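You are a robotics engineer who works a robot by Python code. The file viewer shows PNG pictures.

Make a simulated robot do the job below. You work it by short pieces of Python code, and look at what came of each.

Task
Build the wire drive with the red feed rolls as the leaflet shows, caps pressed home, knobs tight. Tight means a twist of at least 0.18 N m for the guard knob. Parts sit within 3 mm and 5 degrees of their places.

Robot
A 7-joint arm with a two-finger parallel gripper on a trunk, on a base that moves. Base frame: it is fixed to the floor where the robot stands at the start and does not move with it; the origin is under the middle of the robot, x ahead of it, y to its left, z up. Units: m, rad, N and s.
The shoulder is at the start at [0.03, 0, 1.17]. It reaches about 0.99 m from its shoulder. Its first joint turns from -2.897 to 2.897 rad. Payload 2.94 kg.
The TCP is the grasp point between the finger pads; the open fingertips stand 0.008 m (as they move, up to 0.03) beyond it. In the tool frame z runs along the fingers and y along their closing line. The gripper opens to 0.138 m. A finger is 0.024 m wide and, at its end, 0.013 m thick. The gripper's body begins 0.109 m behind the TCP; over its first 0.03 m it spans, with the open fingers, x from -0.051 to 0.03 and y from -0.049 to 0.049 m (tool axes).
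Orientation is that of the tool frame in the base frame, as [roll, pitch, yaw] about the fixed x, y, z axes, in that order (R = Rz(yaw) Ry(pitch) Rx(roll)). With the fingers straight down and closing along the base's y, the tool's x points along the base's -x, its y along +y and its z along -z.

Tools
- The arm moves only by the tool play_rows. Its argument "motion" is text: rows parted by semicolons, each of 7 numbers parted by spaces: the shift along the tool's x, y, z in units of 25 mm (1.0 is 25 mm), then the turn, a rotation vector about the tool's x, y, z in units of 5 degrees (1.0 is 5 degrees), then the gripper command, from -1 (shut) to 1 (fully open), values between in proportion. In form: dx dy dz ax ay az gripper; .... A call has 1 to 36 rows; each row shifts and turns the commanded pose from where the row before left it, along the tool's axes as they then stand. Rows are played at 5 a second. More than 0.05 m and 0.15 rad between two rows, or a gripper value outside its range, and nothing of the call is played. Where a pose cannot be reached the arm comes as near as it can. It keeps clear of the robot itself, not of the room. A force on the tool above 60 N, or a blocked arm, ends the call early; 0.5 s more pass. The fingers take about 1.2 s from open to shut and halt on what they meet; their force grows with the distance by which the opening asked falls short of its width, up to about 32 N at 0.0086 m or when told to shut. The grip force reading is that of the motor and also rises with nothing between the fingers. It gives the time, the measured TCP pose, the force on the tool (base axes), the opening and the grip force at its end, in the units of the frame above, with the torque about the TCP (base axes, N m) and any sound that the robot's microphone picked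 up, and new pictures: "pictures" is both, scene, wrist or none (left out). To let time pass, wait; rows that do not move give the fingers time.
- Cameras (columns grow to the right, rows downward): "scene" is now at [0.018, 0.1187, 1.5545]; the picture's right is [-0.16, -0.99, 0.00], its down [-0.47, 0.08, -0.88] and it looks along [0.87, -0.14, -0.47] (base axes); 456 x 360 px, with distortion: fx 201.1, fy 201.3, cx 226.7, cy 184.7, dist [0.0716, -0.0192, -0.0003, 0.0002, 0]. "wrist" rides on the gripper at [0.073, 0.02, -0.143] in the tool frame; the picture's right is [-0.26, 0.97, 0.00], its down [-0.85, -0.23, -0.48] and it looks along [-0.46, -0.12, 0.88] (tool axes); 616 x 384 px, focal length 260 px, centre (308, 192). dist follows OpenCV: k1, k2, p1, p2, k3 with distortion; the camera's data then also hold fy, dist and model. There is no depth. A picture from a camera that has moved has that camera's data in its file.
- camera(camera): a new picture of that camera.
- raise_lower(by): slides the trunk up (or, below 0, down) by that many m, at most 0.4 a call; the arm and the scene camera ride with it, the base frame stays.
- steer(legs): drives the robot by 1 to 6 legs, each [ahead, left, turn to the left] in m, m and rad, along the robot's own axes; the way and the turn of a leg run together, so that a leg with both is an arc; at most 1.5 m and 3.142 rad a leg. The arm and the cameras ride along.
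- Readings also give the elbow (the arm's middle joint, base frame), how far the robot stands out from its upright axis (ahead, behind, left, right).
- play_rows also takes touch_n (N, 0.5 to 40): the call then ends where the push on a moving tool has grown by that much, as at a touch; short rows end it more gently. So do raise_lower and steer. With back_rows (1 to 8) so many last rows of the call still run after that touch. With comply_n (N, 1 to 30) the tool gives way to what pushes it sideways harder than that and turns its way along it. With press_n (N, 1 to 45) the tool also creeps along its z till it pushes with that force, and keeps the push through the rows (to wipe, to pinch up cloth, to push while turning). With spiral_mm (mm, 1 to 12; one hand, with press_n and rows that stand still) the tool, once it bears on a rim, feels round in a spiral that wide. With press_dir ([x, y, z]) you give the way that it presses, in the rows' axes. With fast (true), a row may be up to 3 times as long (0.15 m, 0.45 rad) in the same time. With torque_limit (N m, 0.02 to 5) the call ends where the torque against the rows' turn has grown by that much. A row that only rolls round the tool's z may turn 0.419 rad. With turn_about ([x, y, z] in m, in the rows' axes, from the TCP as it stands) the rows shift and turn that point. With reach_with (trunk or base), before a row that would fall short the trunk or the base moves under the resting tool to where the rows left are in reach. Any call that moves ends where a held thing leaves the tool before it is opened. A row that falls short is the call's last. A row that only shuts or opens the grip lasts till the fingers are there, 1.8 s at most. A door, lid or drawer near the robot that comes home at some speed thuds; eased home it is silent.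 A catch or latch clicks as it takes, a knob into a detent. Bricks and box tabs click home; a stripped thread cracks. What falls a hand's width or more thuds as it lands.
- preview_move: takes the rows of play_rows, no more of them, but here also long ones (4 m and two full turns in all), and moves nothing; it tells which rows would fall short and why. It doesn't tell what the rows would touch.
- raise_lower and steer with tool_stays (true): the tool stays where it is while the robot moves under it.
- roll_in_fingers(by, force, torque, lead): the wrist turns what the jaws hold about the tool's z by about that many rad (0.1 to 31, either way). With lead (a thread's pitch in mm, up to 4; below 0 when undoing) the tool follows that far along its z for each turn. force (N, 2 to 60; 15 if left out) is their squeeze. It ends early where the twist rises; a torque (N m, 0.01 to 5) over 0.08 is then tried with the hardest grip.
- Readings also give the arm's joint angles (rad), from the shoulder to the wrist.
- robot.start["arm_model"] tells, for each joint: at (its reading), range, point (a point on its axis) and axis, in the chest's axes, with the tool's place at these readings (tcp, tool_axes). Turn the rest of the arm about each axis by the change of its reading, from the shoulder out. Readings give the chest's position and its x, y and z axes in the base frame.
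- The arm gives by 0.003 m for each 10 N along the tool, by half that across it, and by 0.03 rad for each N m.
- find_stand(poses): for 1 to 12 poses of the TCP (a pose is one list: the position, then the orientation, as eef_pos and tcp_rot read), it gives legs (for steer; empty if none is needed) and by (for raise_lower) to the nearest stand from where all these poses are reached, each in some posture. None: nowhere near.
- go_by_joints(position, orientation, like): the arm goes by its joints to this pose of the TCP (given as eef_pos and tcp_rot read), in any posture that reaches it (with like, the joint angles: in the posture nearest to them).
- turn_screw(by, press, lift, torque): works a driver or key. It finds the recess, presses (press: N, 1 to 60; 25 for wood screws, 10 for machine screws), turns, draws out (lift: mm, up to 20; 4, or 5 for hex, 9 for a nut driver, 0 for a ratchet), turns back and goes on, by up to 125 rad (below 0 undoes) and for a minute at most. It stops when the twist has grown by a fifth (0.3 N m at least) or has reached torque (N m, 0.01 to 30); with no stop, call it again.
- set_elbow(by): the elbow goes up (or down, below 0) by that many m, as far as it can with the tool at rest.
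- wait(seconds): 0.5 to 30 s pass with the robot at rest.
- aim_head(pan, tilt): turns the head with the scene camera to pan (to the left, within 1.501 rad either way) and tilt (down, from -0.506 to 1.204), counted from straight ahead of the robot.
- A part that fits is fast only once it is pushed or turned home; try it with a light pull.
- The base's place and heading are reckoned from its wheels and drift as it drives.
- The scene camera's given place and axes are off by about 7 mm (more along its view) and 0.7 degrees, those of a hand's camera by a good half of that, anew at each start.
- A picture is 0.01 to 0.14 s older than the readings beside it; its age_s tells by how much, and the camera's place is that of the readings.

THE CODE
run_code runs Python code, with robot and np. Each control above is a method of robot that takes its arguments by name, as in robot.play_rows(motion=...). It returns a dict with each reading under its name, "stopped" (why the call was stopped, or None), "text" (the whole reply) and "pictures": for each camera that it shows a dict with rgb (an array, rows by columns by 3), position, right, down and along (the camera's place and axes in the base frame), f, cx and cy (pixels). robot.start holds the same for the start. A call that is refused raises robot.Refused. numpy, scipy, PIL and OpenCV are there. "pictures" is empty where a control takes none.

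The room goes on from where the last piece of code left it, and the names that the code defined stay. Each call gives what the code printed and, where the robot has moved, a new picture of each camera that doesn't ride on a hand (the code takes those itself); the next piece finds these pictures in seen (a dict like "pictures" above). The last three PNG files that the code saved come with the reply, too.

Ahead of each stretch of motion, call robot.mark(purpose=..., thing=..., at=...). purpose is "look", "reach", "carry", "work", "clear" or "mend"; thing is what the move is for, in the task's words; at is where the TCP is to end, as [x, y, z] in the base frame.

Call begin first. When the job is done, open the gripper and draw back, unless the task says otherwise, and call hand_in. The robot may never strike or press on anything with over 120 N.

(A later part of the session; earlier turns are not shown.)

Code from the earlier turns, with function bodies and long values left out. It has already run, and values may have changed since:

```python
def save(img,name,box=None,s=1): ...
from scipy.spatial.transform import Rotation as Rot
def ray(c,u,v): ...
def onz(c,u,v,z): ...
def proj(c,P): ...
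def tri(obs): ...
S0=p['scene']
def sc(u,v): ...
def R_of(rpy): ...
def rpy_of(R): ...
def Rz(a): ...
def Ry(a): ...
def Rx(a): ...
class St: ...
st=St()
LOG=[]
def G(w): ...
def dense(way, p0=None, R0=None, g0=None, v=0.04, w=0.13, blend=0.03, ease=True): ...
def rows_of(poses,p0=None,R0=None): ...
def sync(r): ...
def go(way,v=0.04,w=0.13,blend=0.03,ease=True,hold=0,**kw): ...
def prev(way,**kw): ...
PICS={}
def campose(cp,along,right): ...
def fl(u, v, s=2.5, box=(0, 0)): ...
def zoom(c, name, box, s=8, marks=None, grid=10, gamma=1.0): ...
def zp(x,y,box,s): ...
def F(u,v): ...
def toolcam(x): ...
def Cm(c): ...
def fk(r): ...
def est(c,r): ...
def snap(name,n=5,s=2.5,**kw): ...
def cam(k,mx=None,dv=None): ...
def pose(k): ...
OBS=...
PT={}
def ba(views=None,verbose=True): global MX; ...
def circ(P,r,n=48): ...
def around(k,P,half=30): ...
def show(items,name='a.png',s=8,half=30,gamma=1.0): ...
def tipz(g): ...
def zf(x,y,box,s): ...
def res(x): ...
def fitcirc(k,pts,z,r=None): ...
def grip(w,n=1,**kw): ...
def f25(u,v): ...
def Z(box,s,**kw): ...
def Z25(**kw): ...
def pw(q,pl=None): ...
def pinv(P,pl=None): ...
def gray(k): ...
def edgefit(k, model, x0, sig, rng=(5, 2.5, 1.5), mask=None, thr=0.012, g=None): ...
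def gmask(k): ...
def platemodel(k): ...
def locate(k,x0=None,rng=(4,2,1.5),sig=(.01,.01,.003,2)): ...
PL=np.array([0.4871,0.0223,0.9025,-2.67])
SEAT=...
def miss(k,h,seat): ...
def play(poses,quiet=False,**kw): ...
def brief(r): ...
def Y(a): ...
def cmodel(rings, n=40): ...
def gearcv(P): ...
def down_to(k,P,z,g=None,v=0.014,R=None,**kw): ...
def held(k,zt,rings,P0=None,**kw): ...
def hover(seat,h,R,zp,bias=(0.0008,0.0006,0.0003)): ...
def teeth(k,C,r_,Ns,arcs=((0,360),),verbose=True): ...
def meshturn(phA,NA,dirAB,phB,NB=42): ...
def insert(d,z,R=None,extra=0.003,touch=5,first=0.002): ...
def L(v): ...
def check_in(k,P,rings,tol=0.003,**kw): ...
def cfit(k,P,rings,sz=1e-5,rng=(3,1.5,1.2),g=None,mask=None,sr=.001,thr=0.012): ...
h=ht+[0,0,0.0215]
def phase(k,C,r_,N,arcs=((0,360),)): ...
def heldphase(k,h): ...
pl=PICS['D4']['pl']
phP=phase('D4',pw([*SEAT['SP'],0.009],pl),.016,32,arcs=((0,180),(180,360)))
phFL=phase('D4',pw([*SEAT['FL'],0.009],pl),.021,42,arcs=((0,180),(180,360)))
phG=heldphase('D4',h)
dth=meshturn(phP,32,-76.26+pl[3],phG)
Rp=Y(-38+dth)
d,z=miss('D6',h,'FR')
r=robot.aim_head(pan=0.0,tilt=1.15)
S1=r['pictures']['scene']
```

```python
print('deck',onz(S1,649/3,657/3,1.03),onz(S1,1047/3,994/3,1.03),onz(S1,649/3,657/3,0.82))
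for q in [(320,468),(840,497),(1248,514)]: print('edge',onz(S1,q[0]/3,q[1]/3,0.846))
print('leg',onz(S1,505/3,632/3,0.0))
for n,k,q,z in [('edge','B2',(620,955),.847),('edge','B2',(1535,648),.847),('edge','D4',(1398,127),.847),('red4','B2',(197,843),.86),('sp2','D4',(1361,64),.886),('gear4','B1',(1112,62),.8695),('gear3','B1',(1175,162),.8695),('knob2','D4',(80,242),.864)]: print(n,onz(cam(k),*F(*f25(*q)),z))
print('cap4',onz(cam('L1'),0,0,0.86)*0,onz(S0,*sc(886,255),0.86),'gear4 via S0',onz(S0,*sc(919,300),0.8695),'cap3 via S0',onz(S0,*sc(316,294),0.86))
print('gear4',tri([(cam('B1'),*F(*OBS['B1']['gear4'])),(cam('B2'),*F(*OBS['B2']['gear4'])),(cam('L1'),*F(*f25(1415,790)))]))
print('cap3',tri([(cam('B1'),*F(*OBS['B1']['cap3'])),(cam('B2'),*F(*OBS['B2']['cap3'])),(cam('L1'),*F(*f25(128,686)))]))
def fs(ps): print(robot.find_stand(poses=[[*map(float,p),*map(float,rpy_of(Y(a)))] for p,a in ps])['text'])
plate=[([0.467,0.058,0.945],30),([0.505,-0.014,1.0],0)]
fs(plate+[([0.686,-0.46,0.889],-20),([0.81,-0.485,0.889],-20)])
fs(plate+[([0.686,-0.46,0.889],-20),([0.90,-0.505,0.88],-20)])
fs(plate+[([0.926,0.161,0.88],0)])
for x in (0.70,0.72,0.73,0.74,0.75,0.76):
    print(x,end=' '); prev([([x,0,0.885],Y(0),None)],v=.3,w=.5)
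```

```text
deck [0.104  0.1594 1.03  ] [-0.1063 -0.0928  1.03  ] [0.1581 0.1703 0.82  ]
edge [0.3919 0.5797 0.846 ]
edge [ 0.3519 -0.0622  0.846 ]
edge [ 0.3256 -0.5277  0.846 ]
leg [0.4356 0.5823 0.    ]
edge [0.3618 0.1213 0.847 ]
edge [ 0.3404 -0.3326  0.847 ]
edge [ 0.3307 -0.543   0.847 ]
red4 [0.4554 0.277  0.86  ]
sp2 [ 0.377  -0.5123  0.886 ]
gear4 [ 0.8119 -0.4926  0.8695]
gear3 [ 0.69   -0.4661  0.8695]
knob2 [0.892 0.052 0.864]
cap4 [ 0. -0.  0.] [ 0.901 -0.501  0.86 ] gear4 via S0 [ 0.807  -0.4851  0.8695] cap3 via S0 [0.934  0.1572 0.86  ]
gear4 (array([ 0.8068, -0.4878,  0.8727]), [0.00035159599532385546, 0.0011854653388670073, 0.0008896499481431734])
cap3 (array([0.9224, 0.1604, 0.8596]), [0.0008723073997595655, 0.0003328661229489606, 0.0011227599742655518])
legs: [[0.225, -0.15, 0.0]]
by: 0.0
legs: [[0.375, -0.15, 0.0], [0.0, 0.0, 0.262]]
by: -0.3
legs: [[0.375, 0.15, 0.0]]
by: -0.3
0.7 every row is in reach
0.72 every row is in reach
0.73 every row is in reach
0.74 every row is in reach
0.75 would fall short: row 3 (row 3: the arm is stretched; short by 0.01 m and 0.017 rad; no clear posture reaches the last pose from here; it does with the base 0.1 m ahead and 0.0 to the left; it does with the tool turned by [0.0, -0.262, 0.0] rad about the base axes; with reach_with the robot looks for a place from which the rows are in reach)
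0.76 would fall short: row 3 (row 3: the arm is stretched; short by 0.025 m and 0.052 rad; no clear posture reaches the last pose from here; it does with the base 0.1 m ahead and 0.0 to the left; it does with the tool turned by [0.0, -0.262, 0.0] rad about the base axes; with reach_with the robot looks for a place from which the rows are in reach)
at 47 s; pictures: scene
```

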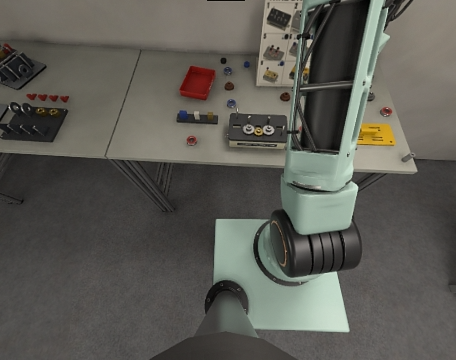

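```python
robot.mark(purpose='reach',thing='grey gear',at=[0.688,-0.464,0.889])
def steer(legs,**kw):
    r0=st.r; r=robot.steer(legs=legs,**kw); st.r=r; LOG.append({k:v for k,v in r.items() if k!='pictures'})
    dy=r['robot x, y, heading'][2]-r0['robot x, y, heading'][2]
    st.p=(np.array(r['eef_pos'])+fk(r)[0]-[0,0.0005,0.0009])/2
    if not kw.get('tool_stays'): st.R=Rz(np.degrees(dy))@st.R
    brief(r); print(r['robot x, y, heading'],r['chest position'],r['chest axes']); return r
r=steer([[0.16,-0.22,0.0]])
snap('E1',s=2)
```

```text
t=49.2 pos [ 0.6843 -0.4288  1.0213] rpy [179.8  -0.1 134.5] F [1.1, 0.1, 0.0] T [0.02, 0.0, 0.0] gap 0.035 gf 0.1 | stop: None
[0.164, -0.225, -0.009] [0.1644, -0.227, 1.1702] [[1.0, -0.0077, -0.0005], [0.0077, 1.0, 0.0006], [0.0005, -0.0006, 1.0]]
E1 est [ 0.684  -0.4296  1.0212] est-cmd mm [-0.2647 -0.1564 -0.2763] rot [0.2095 0.0069 0.16  ]
at 49 s; pictures: scene, E1.png
```

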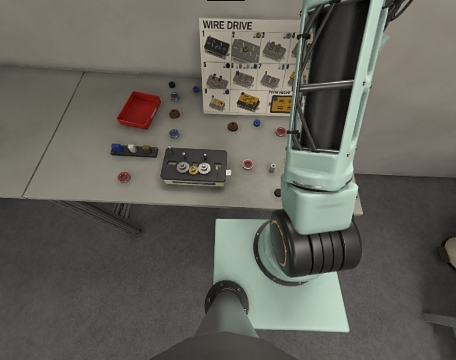

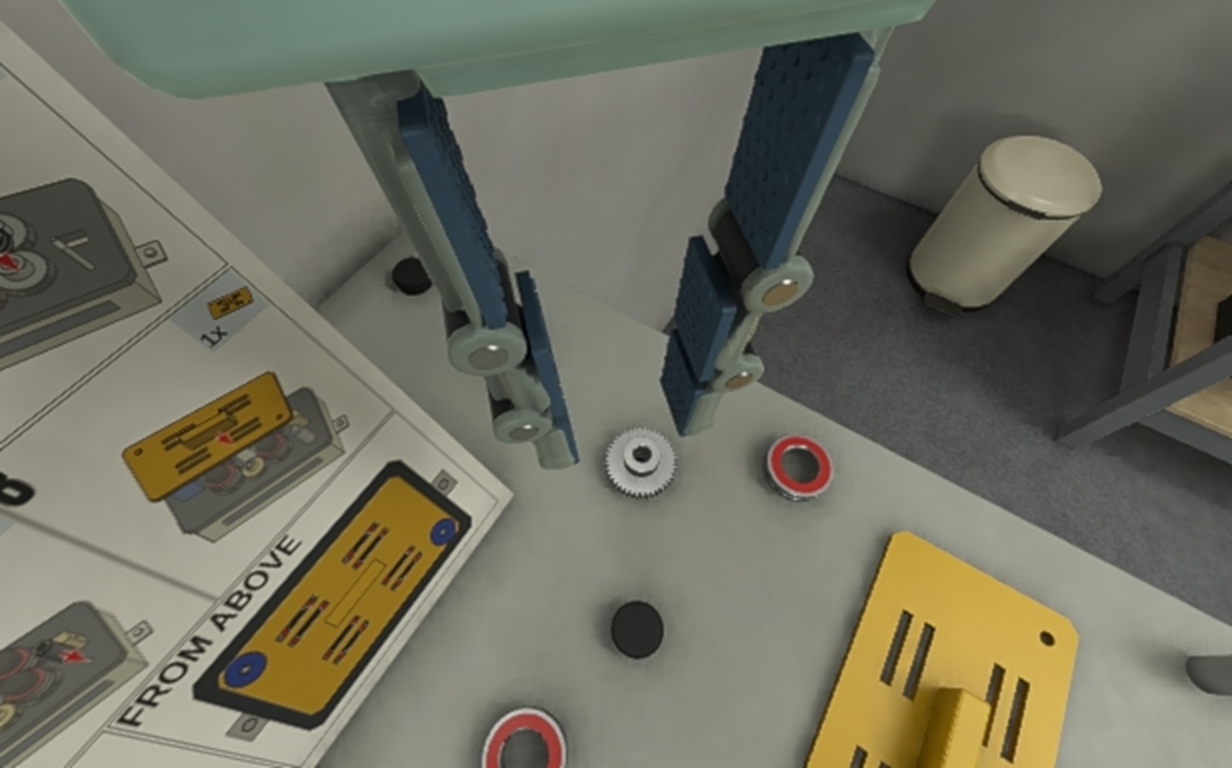

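```python
def f2(u,v): return ((u+.5)/2-.5,(v+.5)/2-.5)
PL0=PL.copy()
MAP={n:pinv(PT[n],PL0) for n in PT}
MAP['red4']=pinv([0.4554,0.277,0.860],PL0);MAP['sp2']=pinv([0.377,-0.5123,0.886],PL0);MAP['knob2']=pinv([0.892,0.052,0.864],PL0);MAP['gear4']=pinv([0.8105,-0.4912,0.8695],PL0);MAP['cap3']=pinv([0.9224,0.1604,0.8596],PL0)
now={}
for n,q,z in [('gh2',(1047,638),.8525),('red2',(801,465),.8605),('cap2',(637,629),.8595),('gear3',(642,454),.8695),('red3',(525,752),.8605),('cap4',(411,272),.8595),('leafBR',(513,495),.851)]:
    now[n]=onz(cam('E1'),*F(*f2(*q)),z); print(n,now[n],(now[n]-PT[n])*1000 if n in PT else '')
for n,k,q,z in [('gh2','E0',(875,243),.8525),('red2','E0',(716,155),.8605),('cap2','E0',(598,233),.8595),('gear3','E0',(605,143),.8695),('sp2','E0',(1015,230),.886),('leafBR','E0',(514,174),.851),('leafBL','E0',(30,633),.851),('red1','E0',(604,573),.8605),('sp1','E0',(715,445),.886),('cap1','E0',(860,511),.8595),('knob1','E0',(386,358),.864),('gh1','D1',(921,491),.8525),('red2','D1',(1049,198),.8605),('gear3','D1',(881,130),.8695),('sp1','D1',(939,708),.886)]:
    print(n,k,onz(cam(k),*F(*f2(*q)),z),PT.get(n))
```

```text
gh2 [ 0.4547 -0.4857  0.8525] [ 0.3935 -2.7597 -2.6565]
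red2 [ 0.6028 -0.5094  0.8605] [ 0.5416 -1.2568 -0.2236]
cap2 [ 0.6463 -0.3819  0.8595] [ 1.7893 -2.016  -0.3771]
gear3 [ 0.6883 -0.4652  0.8695] [ 2.2799 -5.2021 -3.5273]
red3 [ 0.6674 -0.3094  0.8605] [ 2.3577 -4.5437 -0.4504]
cap4 [ 0.9067 -0.5108  0.8595] 
leafBR [ 0.7465 -0.4102  0.851 ] 
gh2 E0 [ 0.4538 -0.4868  0.8525] [ 0.4543 -0.4829  0.8552]
red2 E0 [ 0.6026 -0.5086  0.8605] [ 0.6022 -0.5081  0.8607]
cap2 E0 [ 0.6446 -0.3812  0.8595] [ 0.6445 -0.3799  0.8599]
gear3 E0 [ 0.687  -0.4641  0.8695] [ 0.686 -0.46   0.873]
sp2 E0 [ 0.3743 -0.5101  0.886 ] None
leafBR E0 [ 0.7474 -0.411   0.851 ] None
leafBL E0 [0.7646 0.0127 0.851 ] [0.7617 0.0114 0.8536]
red1 E0 [ 0.5123 -0.1667  0.8605] [ 0.5119 -0.1666  0.8608]
sp1 E0 [ 0.4907 -0.2539  0.886 ] [ 0.4909 -0.2538  0.8862]
cap1 E0 [ 0.4011 -0.2704  0.8595] [ 0.4008 -0.2711  0.8593]
knob1 E0 [ 0.7068 -0.2107  0.864 ] [ 0.7065 -0.2103  0.8641]
gh1 D1 [ 0.5334 -0.323   0.8525] [ 0.5334 -0.3227  0.8548]
red2 D1 [ 0.602  -0.508   0.8605] [ 0.6022 -0.5081  0.8607]
gear3 D1 [ 0.6885 -0.4645  0.8695] [ 0.686 -0.46   0.873]
sp1 D1 [ 0.4913 -0.2531  0.886 ] [ 0.4909 -0.2538  0.8862]
at 49 s; pictures: none, as the robot has not moved
```

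```python
PL=PL0+[0.0006,-0.0008,0,0]
g3=now['gear3']
r=go([([g3[0],g3[1],0.955],Y(-28),G(0.036)),([g3[0],g3[1],0.925],Y(-25),G(0.036))],v=0.03,blend=0.015)
snap('E2',s=2)
g3=cfit('E2',g3,[(0,.0053,1)]); assert st.fit['inl']>=22
r=down_to('E2',g3,0.8893)
snap('E3',s=0); t=check_in('E3',g3,[(0,.0053,1)])
show([('E2',g3,gearcv(g3)),('E3',g3,gearcv(g3))],s=7,half=45)
```

```text
t=50.7 pos [ 0.6871 -0.4632  0.9251] rpy [179.8  -0.4 155.3] F [0.3, -0.1, 0.2] T [0.02, 0.0, -0.01] gap 0.035 gf 0.1 | stop: None
E2 est [ 0.6875 -0.4635  0.9239] est-cmd mm [-0.82    1.6688 -1.1336] rot [0.444  0.1764 0.3294]
E2 circle [ 0.688  -0.4643  0.8695 -0.0001] {'n': 40, 'inl': 31, 'med': 0.2890587724599972}
t=51.9 pos [ 0.688  -0.4651  0.89  ] rpy [179.7  -0.4 155.2] F [0.5, 0.6, 0.0] T [0.0, 0.0, 0.01] gap 0.035 gf 0.1 | stop: None
E3 est [ 0.6873 -0.4645  0.8899] est-cmd mm [-1.5458  1.4969 -0.5578] rot [0.4356 0.1778 0.2387]
E3 circle [ 0.6872 -0.4642  0.8695  0.0001] {'n': 38, 'inl': 34, 'med': 0.16017663472388527}
  in tool [0.     0.0001 0.0204]
at 52 s; pictures: scene, E2.png, a.png
```

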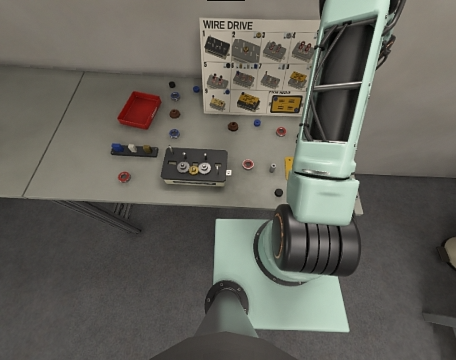

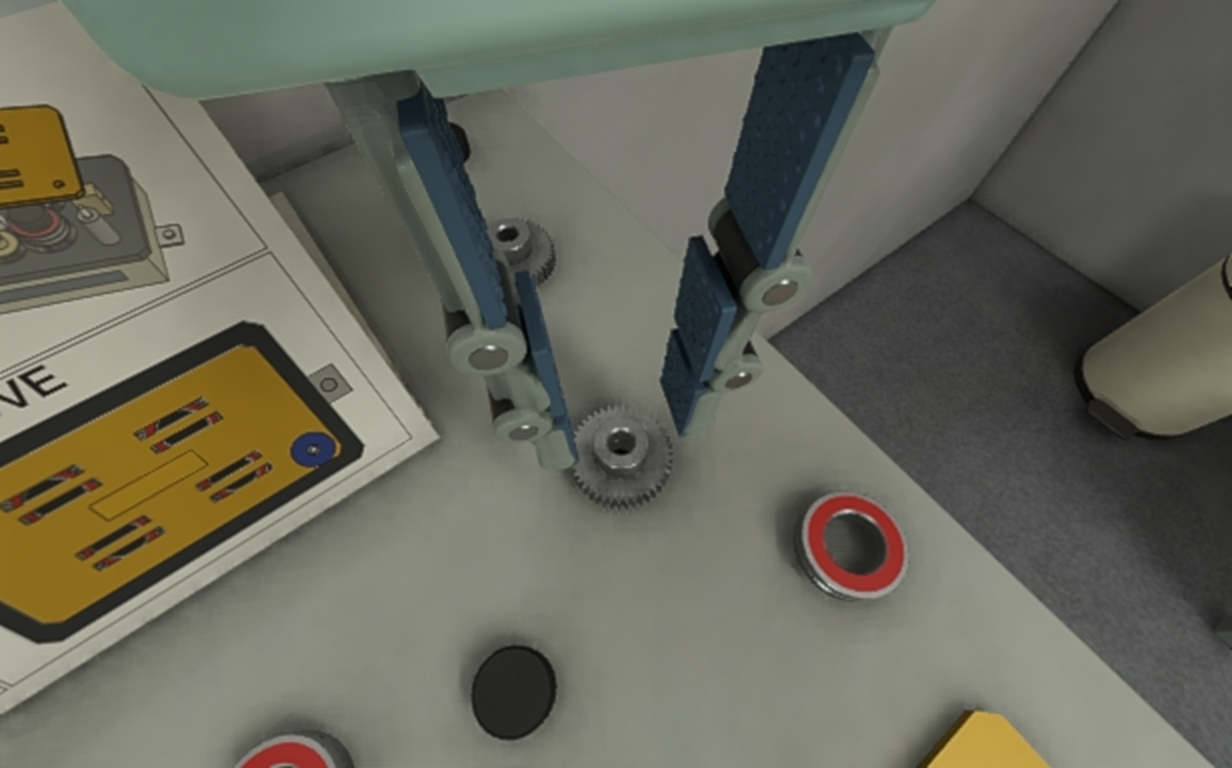

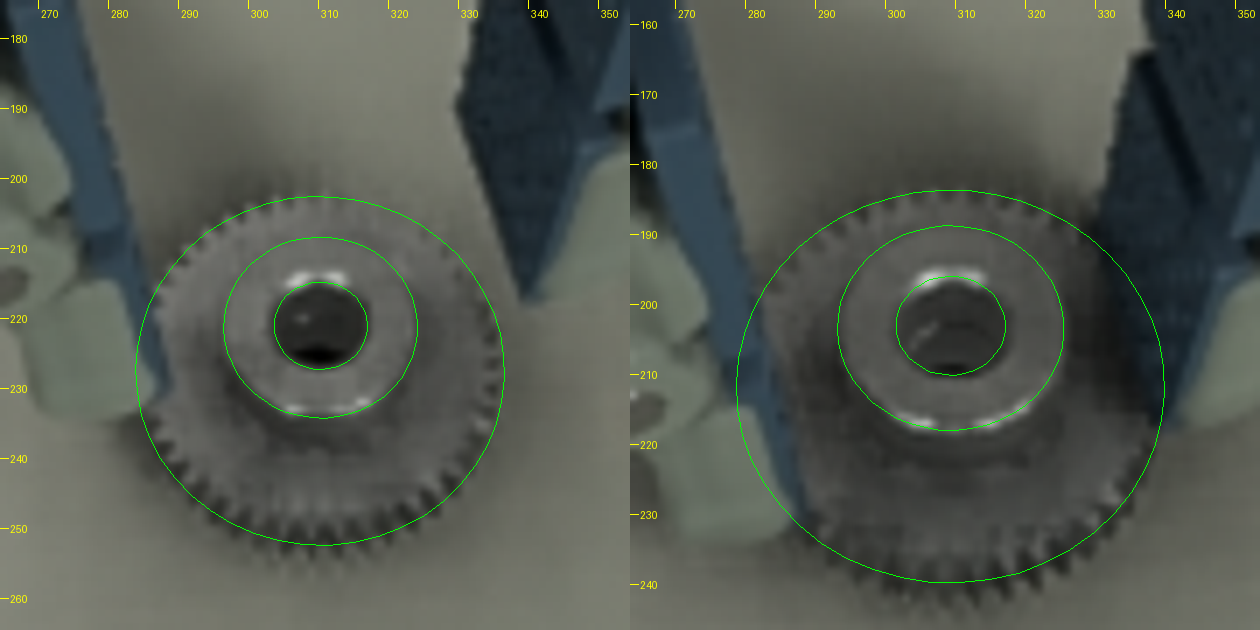

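```python
def rebase(k,f=0.7):
    p_,R_=pose(k); st.p=st.p+f*(p_-st.p); st.R=Rot.from_rotvec(f*Rot.from_matrix(R_@st.R.T).as_rotvec()).as_matrix()@st.R
r=grip(0.014); assert abs(r['finger_gap']-0.022)<0.002
snap('E4',s=0); ht,q=held('E4',t[2],[(0,.0053,1)]); rebase('E4')
h=ht+[0,0,0.0215]
Rp=Y(10); tgt=hover('BL',h,Rp,0.030+0.005,bias=(0,0,0))
robot.mark(purpose='carry',thing='grey gear',at=L([tgt[0],tgt[1],0.945]))
r=go([(st.p+[-0.004,0.003,0.08],Y(-24),None),([0.60,-0.25,1.005],Y(-10),None),([tgt[0]+0.004,tgt[1]-.006,1.005],Rp,None),(tgt,Rp,None)],v=0.04,blend=0.015)
snap('E5',s=2.5)
ht2,q=held('E5',t[2],[(0,.0053,1)])
d,z=miss('E5',h,'BL')
```

```text
t=52.9 pos [ 0.6879 -0.4651  0.8898] rpy [179.7  -0.4 155.2] F [0.4, 0.1, 0.0] T [-0.01, -0.02, 0.01] gap 0.022 gf 25.4 | stop: None
   >> mean force: [-0.27, 0.1, 0.13]
E4 est [ 0.6873 -0.4645  0.8897] est-cmd mm [-1.5497  1.5023 -0.7034] rot [0.4364 0.1766 0.277 ]
_t circle [ 0.     -0.0001 -0.0204  0.0001] {'n': 35, 'inl': 30, 'med': 0.1468566144876879}
  held in tool [-0.     -0.0001  0.0204]
t=57.4 pos [0.5095 0.0585 0.9791] rpy [ 179.9    0.1 -170.1] F [-0.1, -0.2, -1.4] T [-0.02, 0.01, 0.01] gap 0.022 gf 25.3 | stop: None
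E5 est [0.5096 0.0579 0.9786] est-cmd mm [-0.729   1.3235 -0.7635] rot [ 0.0566 -0.0275 -0.1265]
_t circle [ 0.0007 -0.     -0.0204  0.0002] {'n': 36, 'inl': 35, 'med': 0.17340634139571195}
  held in tool [-0.0007 -0.      0.0204]
E5 plate [ 0.4897  0.0219  0.9029 -2.8885] d mm [2.04 0.39 0.37] {'n': 254, 'inl': 235, 'med': 0.16517821601616034}
  miss (target-held) mm [ 2.88 -1.06] held point above plate mm 33.9 tilt deg [0.03 0.06]
at 57 s; pictures: scene, E5.png
```

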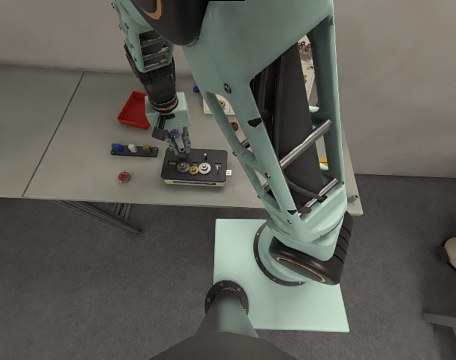

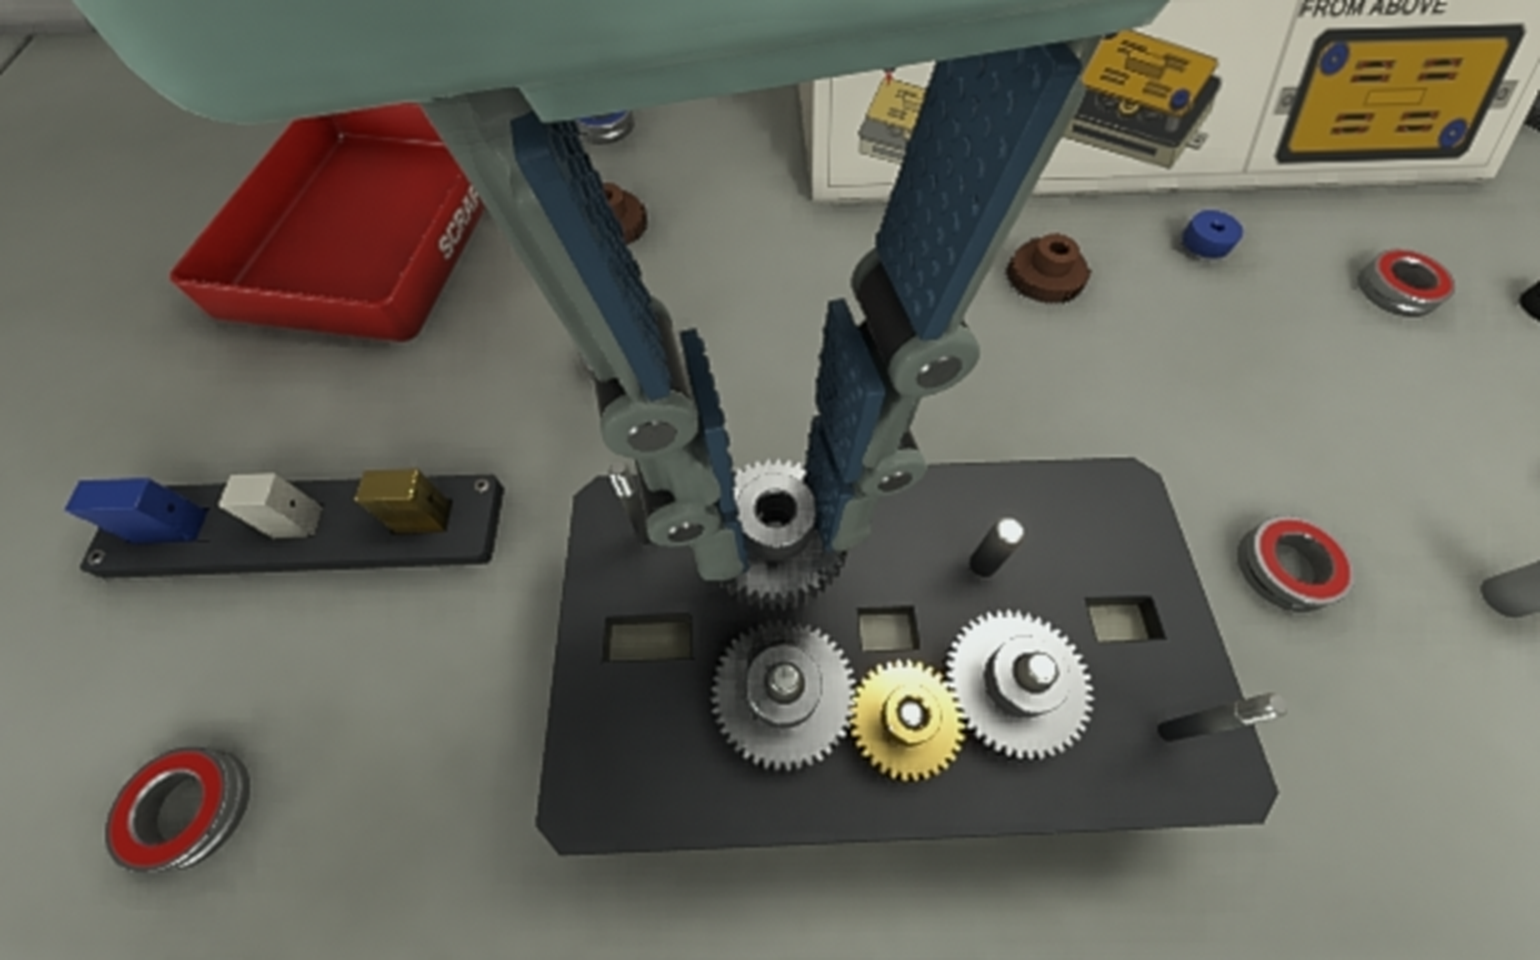

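```python
pl=PICS['E5']['pl']; PL=np.array([0.4895,0.0219,0.9027,-2.88])
h=np.array([-0.0004,0,0.0419]); d,z=miss('E5',h,'BL')
phFL=phase('E5',pw([*SEAT['FL'],0.009],pl),.021,42,arcs=((60,150),(150,240),(300,360)))
phFR=phase('E5',pw([*SEAT['FR'],0.009],pl),.021,42,arcs=((0,180),(180,360)))
phG=heldphase('E5',h); dth=meshturn(phFL,42,pl[3],phG); print(phFL,phFR,phG,dth)
Rp=Y(10+dth)
r=insert(d,z,Rp,touch=7,first=0.001); st.R=Rp
snap('E6',s=0); d,z=miss('E6',h,'BL')
zoom('E6','a.png',(235,165,425,315),6,gamma=.8)
```

```text
E5 plate [ 0.4897  0.0219  0.9029 -2.8886] d mm [ 0.24 -0.01  0.17] {'n': 254, 'inl': 235, 'med': 0.16522929084172958}
  miss (target-held) mm [ 2.52 -1.2 ] held point above plate mm 33.8 tilt deg [0.03 0.06]
    [(68, -3.1), (94, -1.92), (46, -1.16)]
    [(79, 1.42), (59, 3.12)]
    [(25, 0.97), (39, 1.42)]
-2.0438640292204457 2.26986472084443 1.1946786366615572 -0.6421749862552417
t=60.2 pos [0.5114 0.0566 0.946 ] rpy [ 180.    -0.1 -170.7] F [-2.5, 2.5, 0.4] T [0.09, 0.02, -0.03] gap 0.022 gf 25.3 | stop: stopped in row 10: the force on the tool changed by as much as was asked; the commanded pose now lies on the row's line, as far along as the tool got
E6 est [0.5114 0.0562 0.9446] est-cmd mm [-1.4915  0.8704 -0.4823] rot [ 0.0545  0.1316 -0.0058]
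E6 plate [ 0.4891  0.0215  0.9027 -2.9521] d mm [-0.44 -0.44  0.03] {'n': 256, 'inl': 243, 'med': 0.16408650250826495}
  miss (target-held) mm [0.23 0.  ] held point above plate mm -0.0 tilt deg [-0.13  0.05]
at 60 s; pictures: scene, a.png
```

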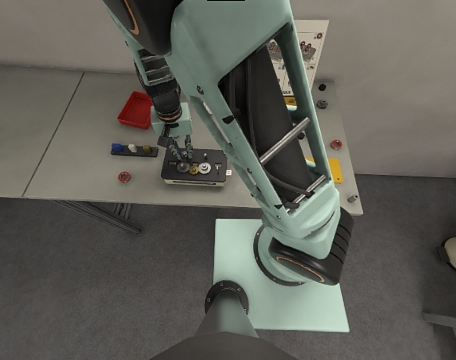

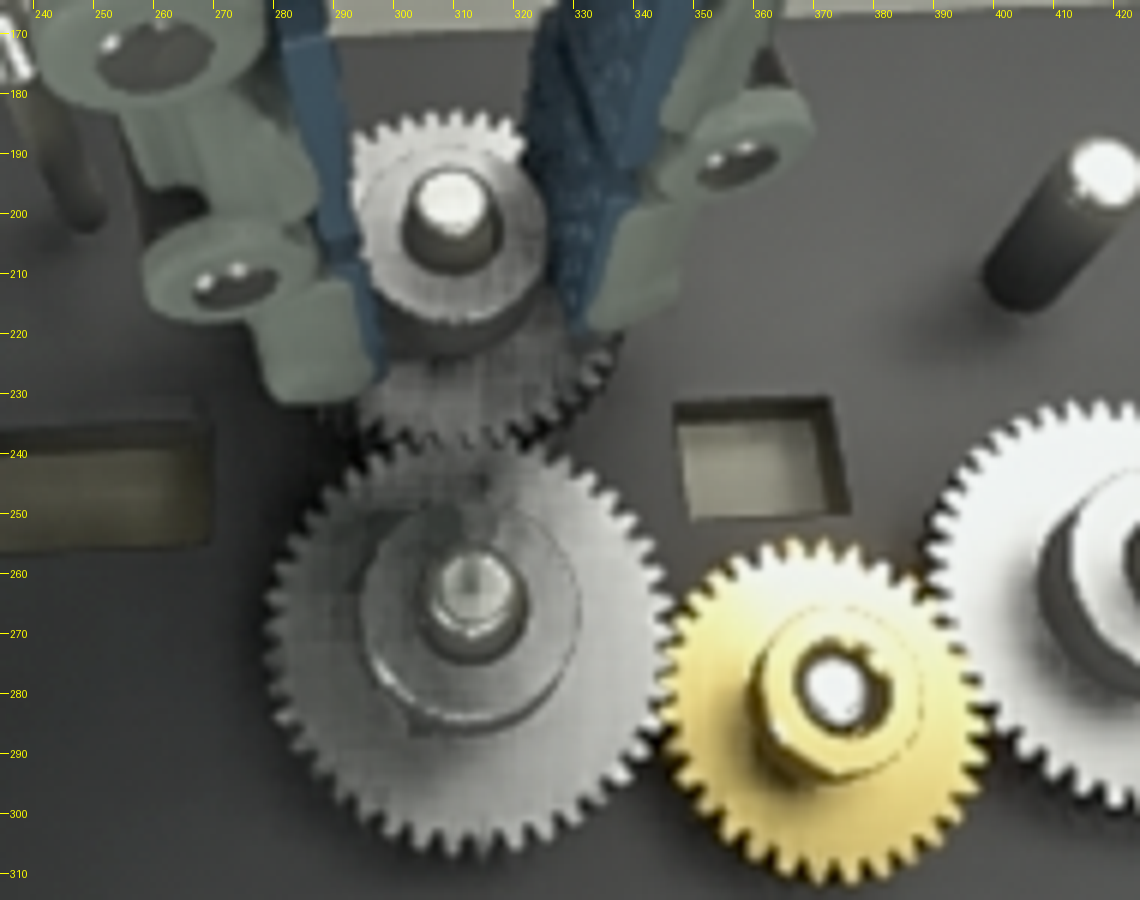

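```python
S2=seen['scene']
save(S2['rgb'],'a.png',(110,40,240,190),8)
print('TR',tri([(S0,*sc(855,68)),(S2,328,20)]),'TL',tri([(S0,*sc(455,85)),(S2,199,18)]),tri([(S0,*sc(455,85)),(S1,797/3,0)]))
# plane from L1
cL=cam('L1')
print(tri([(cL,*F(*f25(521,277))),(cam('E0'),*F(*f2(0,0)))])[0]*0)
n_=None
A=np.array([0.763,0.012,0.851]);B=np.array([0.747,-0.411,0.851])
k9=tri([(cL,*F(*f25(476,737))),(cam('A1'),*F(*f25(621,185))),(cam('C4'),*F(*f2(988,42)))]);print(k9)
g8=tri([(cL,*F(*f25(1251,503))),(cam('E1'),*F(*f2(230,303)))]);print(g8)
n_=np.cross(B-A,g8[0]-A);n_/=np.linalg.norm(n_);print(n_)
def onpl(c,u,v):
    o,d=ray(c,u,v);return o+d*((A-o)@n_)/(d@n_)
print([onpl(cL,*F(*f25(*q))) for q in [(372,204),(1108,205),(1272,255),(220,690)]])
print('gear4',onz(cam('E2'),*F(*f2(508,234)),0.8695))
print(st.r['joint angles'],st.r['elbow'])
```

```text
TR (array([ 0.9016, -0.4198,  1.1021]), [0.003709319281523093, 0.003709319281522983]) TL (array([ 0.9414, -0.0037,  1.0949]), [0.005674436615762006, 0.005674436615761761]) (array([ 1.5973, -0.1013,  0.7684]), [0.014996386634074509, 0.014996386634074254])
[ 0. -0.  0.]
(array([ 0.799 , -0.0887,  0.9282]), [0.00035982760938745235, 0.00023712278467206253, 0.00014624538721729431])
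(array([ 0.8342, -0.3949,  1.0019]), [0.000499471557328026, 0.0004994715573280176])
[-0.8668  0.0328  0.4976]
[array([ 0.9121, -0.0343,  1.1138]), array([ 0.9006, -0.349 ,  1.1145]), array([ 0.8867, -0.4175,  1.0948]), array([0.8147, 0.0103, 0.9412])]
gear4 [ 0.8093 -0.4925  0.8695]
[-1.096, 0.494, -0.436, 2.046, 0.333, 0.67, 0.271] [0.2995, -0.057, 1.4739]
at 60 s; pictures: a.png
```

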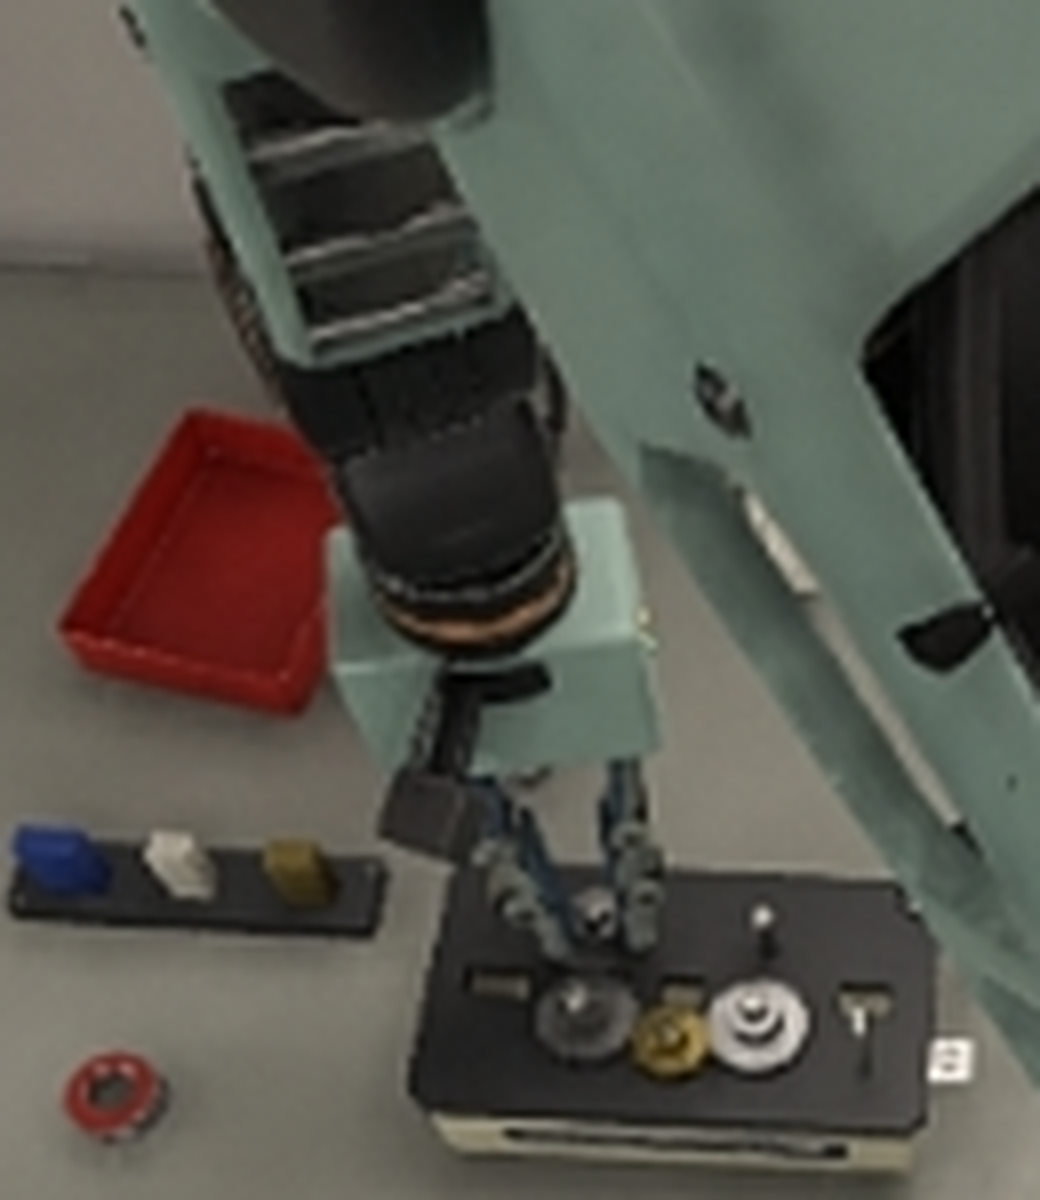

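```python
LEAF=[pinv(q,PL0) for q in ([0.763,0.012,0.851],[0.747,-0.411,0.851],[0.914,0.006,1.115])]
def boxpts(lo,hi,n=5):
    g=np.stack(np.meshgrid(*[np.linspace(a,b,n) for a,b in zip(lo,hi)],indexing='ij'),-1).reshape(-1,3); return g
def handpts(gap):
    P=[boxpts([-.051,-.054,-.18],[.032,.054,-.109],6),boxpts([.03,.0,-.175],[.098,.04,-.135],4),boxpts([-.014,-gap/2-.016,0.005],[.014,gap/2+.016,.03],4),boxpts([-.018,-gap/2-.028,-.109],[.018,gap/2+.028,0.005],5)]
    a=np.linspace(0,2*np.pi,16)
    for z_,r_ in ((-.19,.036),(-.21,.04),(-.235,.045),(-.26,.055),(-.29,.055)): P.append(np.stack([r_*np.cos(a),r_*np.sin(a),0*a+z_],1))
    return np.concatenate(P)
def leafdist(p,R,gap=0.04):
    A,B,C=[pw(q) for q in LEAF]; u=B-A;v=C-A; H=p+handpts(gap)@R.T
    a=np.clip((H-A)@u/(u@u),0,1);b=np.clip((H-A)@v/(v@v),0,1)
    return np.linalg.norm(H-(A+a[:,None]*u+b[:,None]*v),axis=1).min()
def clear(way,**kw):
    ds=[leafdist(p,R,(g+1)*0.069 if g>-0.7 else 0.03) for p,R,g in dense(way,v=0.01,w=0.05,blend=kw.get('blend',0.02))]; print('leaflet clearance min %.3f end %.3f'%(min(ds),ds[-1])); return min(ds)
g4=np.array([0.8093,-0.4925,0.8695])
way=[(st.p+[0,0,0.06],None,None),([0.66,-0.42,1.0],Y(-12),G(0.036)),([0.76,-0.492,0.975],Y(-18),None),([g4[0],g4[1],0.925],Y(-18),None)]
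assert clear(way)>0.02; print(leafdist(np.array([*g4[:2],0.889]),Y(-18)))
prev(way+[([*g4[:2],0.889],None,None)])
robot.mark(purpose='clear',thing='grey gear',at=L(st.p+[0,0,.06]))
r=grip(0.030)
robot.mark(purpose='reach',thing='grey gear',at=L([*g4[:2],0.889]))
r=go(way,v=0.042,blend=0.02)
snap('F1',s=2)
g4=cfit('F1',g4,[(0,.0053,1)],rng=(4,2,1.2))
show([('F1',g4,gearcv(g4))],s=7,half=45)
```

```text
leaflet clearance min 0.028 end 0.029
0.025881362017196815
every row is in reach
t=61.6 pos [0.5115 0.0565 0.9461] rpy [-180.    -0.1 -170.7] F [1.1, 0.4, -0.5] T [-0.01, 0.01, -0.01] gap 0.0303 gf 0.0 | stop: None
   >> mean force: [-0.25, 0.07, 0.07]
t=65.9 pos [ 0.8079 -0.491   0.9269] rpy [-179.9   -0.2  162. ] F [-0.1, -0.7, -0.3] T [0.03, -0.01, 0.03] gap 0.0353 gf 0.2 | stop: None
F1 est [ 0.8077 -0.4921  0.9262] est-cmd mm [-1.5513  0.4157  1.2157] rot [-0.0817  0.1976  0.0442]
F1 circle [ 0.8085 -0.4923  0.8695 -0.0005] {'n': 40, 'inl': 40, 'med': 0.16904445826061004}
at 66 s; pictures: scene, F1.png, a.png
```

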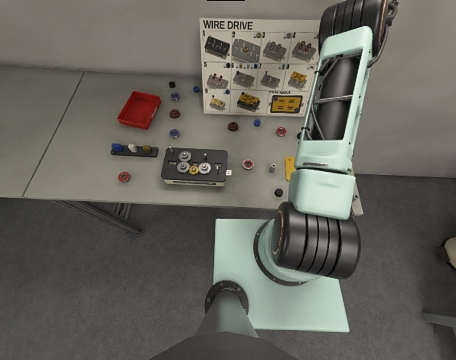

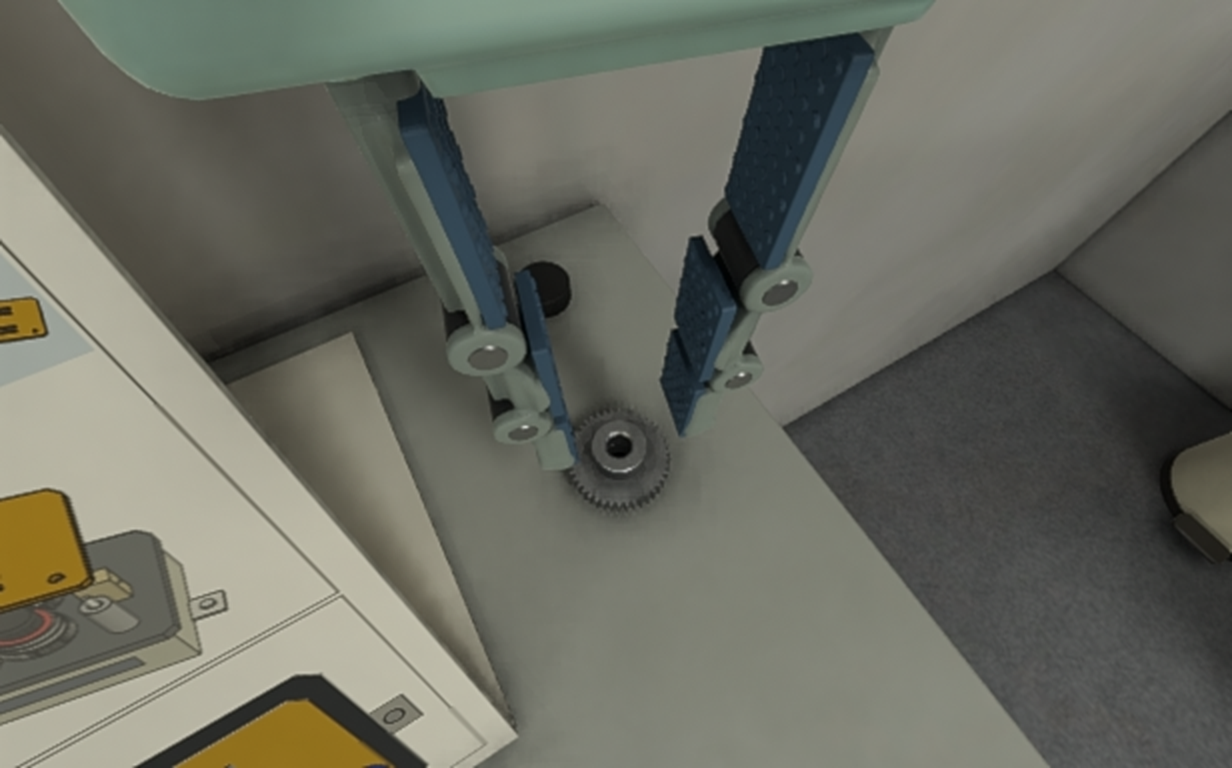

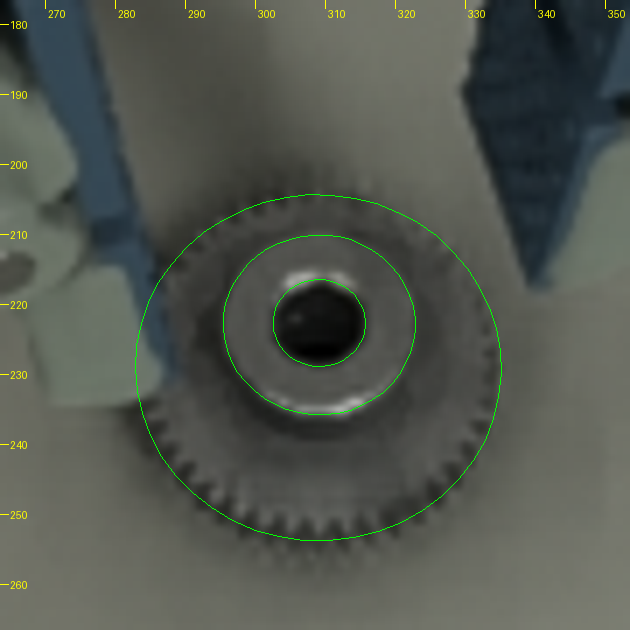

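```python
r=down_to('F1',g4,0.8893)
snap('F2',s=0); t=check_in('F2',g4,[(0,.0053,1)])
assert st.fit['inl']>=22 and np.abs(t[:2]).max()<0.003
r=grip(0.014); assert abs(r['finger_gap']-0.022)<0.002
snap('F3',s=0); ht,q=held('F3',t[2],[(0,.0053,1)]); rebase('F3')
h=ht+[0,0,0.0215]
Rp=Y(-3); tgt=hover('BR',h,Rp,0.030+0.005,bias=(0,0,0))
way=[(st.p+[-0.004,0.0,0.05],Y(-18),None),([0.75,-0.492,0.98],Y(-18),None),([0.65,-0.41,1.0],Y(-12),None),([tgt[0]+0.004,tgt[1]-.008,1.005],Rp,None),(tgt,Rp,None)]
assert clear(way)>0.02
robot.mark(purpose='carry',thing='grey gear',at=L([tgt[0],tgt[1],0.945]))
r=go(way,v=0.04,blend=0.015)
snap('F4',s=2)
ht2,q=held('F4',t[2],[(0,.0053,1)])
h=(ht+ht2)/2+[0,0,0.0215]
d,z=miss('F4',h,'BR')
pl=PICS['F4']['pl']
phFR=phase('F4',pw([*SEAT['FR'],0.009],pl),.021,42,arcs=((60,150),(150,240),(240,300)))
phG=heldphase('F4',h); dth=meshturn(phFR,42,pl[3],phG); print(phFR,phG,dth)
```

```text
t=67.1 pos [ 0.8094 -0.4934  0.8898] rpy [-179.8    0.1  162. ] F [-0.7, -0.7, -0.1] T [-0.01, 0.02, -0.02] gap 0.0353 gf 0.1 | stop: None
F2 est [ 0.809  -0.4933  0.8888] est-cmd mm [-1.041  -0.6216  0.7101] rot [-0.1761  0.0434  0.062 ]
F2 circle [ 0.8081 -0.4919  0.8695 -0.0002] {'n': 40, 'inl': 36, 'med': 0.14862566428628754}
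  in tool [0.0013 0.0012 0.0193]
t=68.3 pos [ 0.8093 -0.4935  0.8898] rpy [-179.9    0.1  162. ] F [-0.1, 1.0, -0.2] T [-0.04, -0.02, 0.01] gap 0.0218 gf 25.5 | stop: None
   >> mean force: [-0.28, 0.1, 0.1]
F3 est [ 0.8093 -0.4931  0.8891] est-cmd mm [-0.7978 -0.384   1.0434] rot [-0.1033 -0.0222  0.0763]
_t circle [-0.0013  0.0002 -0.0193 -0.0002] {'n': 37, 'inl': 35, 'med': 0.12399258018846875}
  held in tool [0.0013 0.0002 0.0193]
leaflet clearance min 0.027 end 0.259
t=72.6 pos [ 0.512  -0.0147  0.98  ] rpy [-179.7   -0.2  176.7] F [0.0, 0.2, -1.0] T [0.01, -0.05, 0.01] gap 0.0218 gf 25.5 | stop: None
F4 est [ 0.5111 -0.0145  0.9794] est-cmd mm [1.1306 0.8677 0.9217] rot [-0.2287  0.2293 -0.2633]
_t circle [-0.0007 -0.     -0.0193  0.0002] {'n': 33, 'inl': 32, 'med': 0.08182567817521112}
  held in tool [ 0.0007 -0.      0.0193]
F4 plate [ 0.4895  0.0214  0.9029 -2.9602] d mm [-0.02 -0.48  0.21] {'n': 232, 'inl': 218, 'med': 0.10282915400983937}
  miss (target-held) mm [-1.34 -1.08] held point above plate mm 35.7 tilt deg [-0.23 -0.23]
    [(85, 1.18), (103, 2.68), (88, 3.1)]
    [(45, -1.56), (38, -1.03)]
2.351238440174933 -1.2944376782928175 -2.691499979596174
at 73 s; pictures: scene, F4.png
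```

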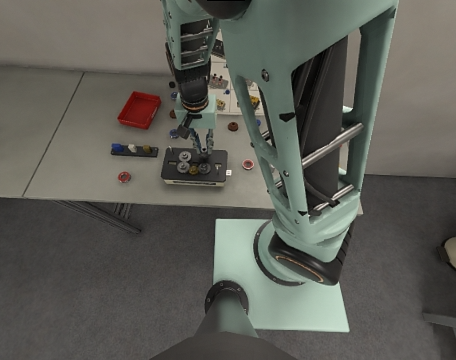

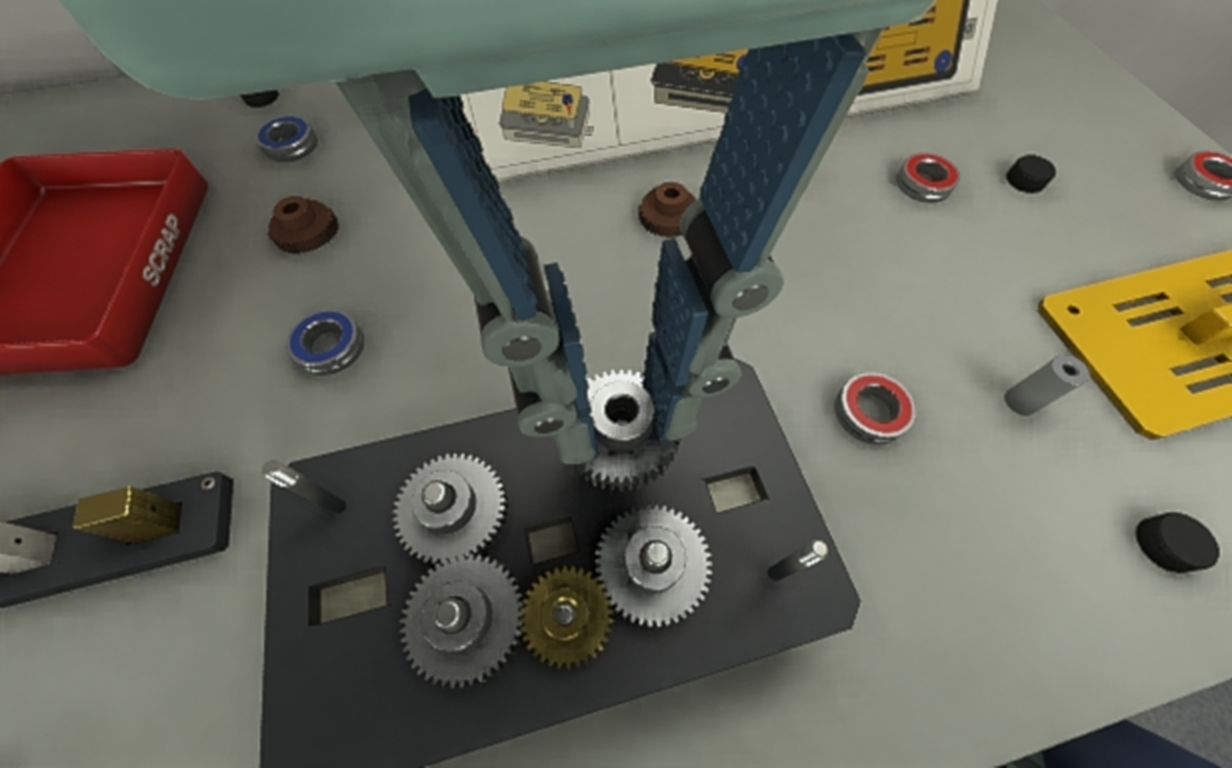

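```python
Rp=Y(-3+dth)
r=insert(d,z,Rp,touch=7,first=0.002); st.R=Rp
snap('F5',s=0); d,z=miss('F5',h,'BR')
zoom('F5','a.png',(175,165,395,335),6,gamma=.8)
red1=pw(MAP['red1']); print(red1)
def rollcv(P): return [circ(P,.0115),circ(P,.0175),circ(P,.02),circ(P-[0,0,.012],.02)]
show([('E0',PT['red1'],rollcv(PT['red1'])),('A4',PT['red1'],rollcv(PT['red1'])),('A2',PT['red3'],rollcv(PT['red3']))],'b.png',s=9,half=28)
```

```text
t=75.3 pos [ 0.5096 -0.0153  0.9456] rpy [-179.9    0.1  174.4] F [-1.0, -0.1, 0.2] T [0.06, 0.02, 0.0] gap 0.0218 gf 25.2 | stop: stopped in row 10: the force on the tool changed by as much as was asked; the commanded pose now lies on the row's line, as far along as the tool got
F5 est [ 0.509  -0.0158  0.9445] est-cmd mm [ 0.3456  0.6333 -0.2232] rot [-0.1237 -0.0817  0.1638]
F5 plate [ 0.4892  0.0209  0.9026 -2.9129] d mm [-0.33 -1.01 -0.06] {'n': 225, 'inl': 209, 'med': 0.12572122877122488}
  miss (target-held) mm [ 0.28 -0.39] held point above plate mm 1.0 tilt deg [ 0.08 -0.12]
[ 0.5136 -0.1671  0.861 ]
at 75 s; pictures: scene, a.png, b.png
```

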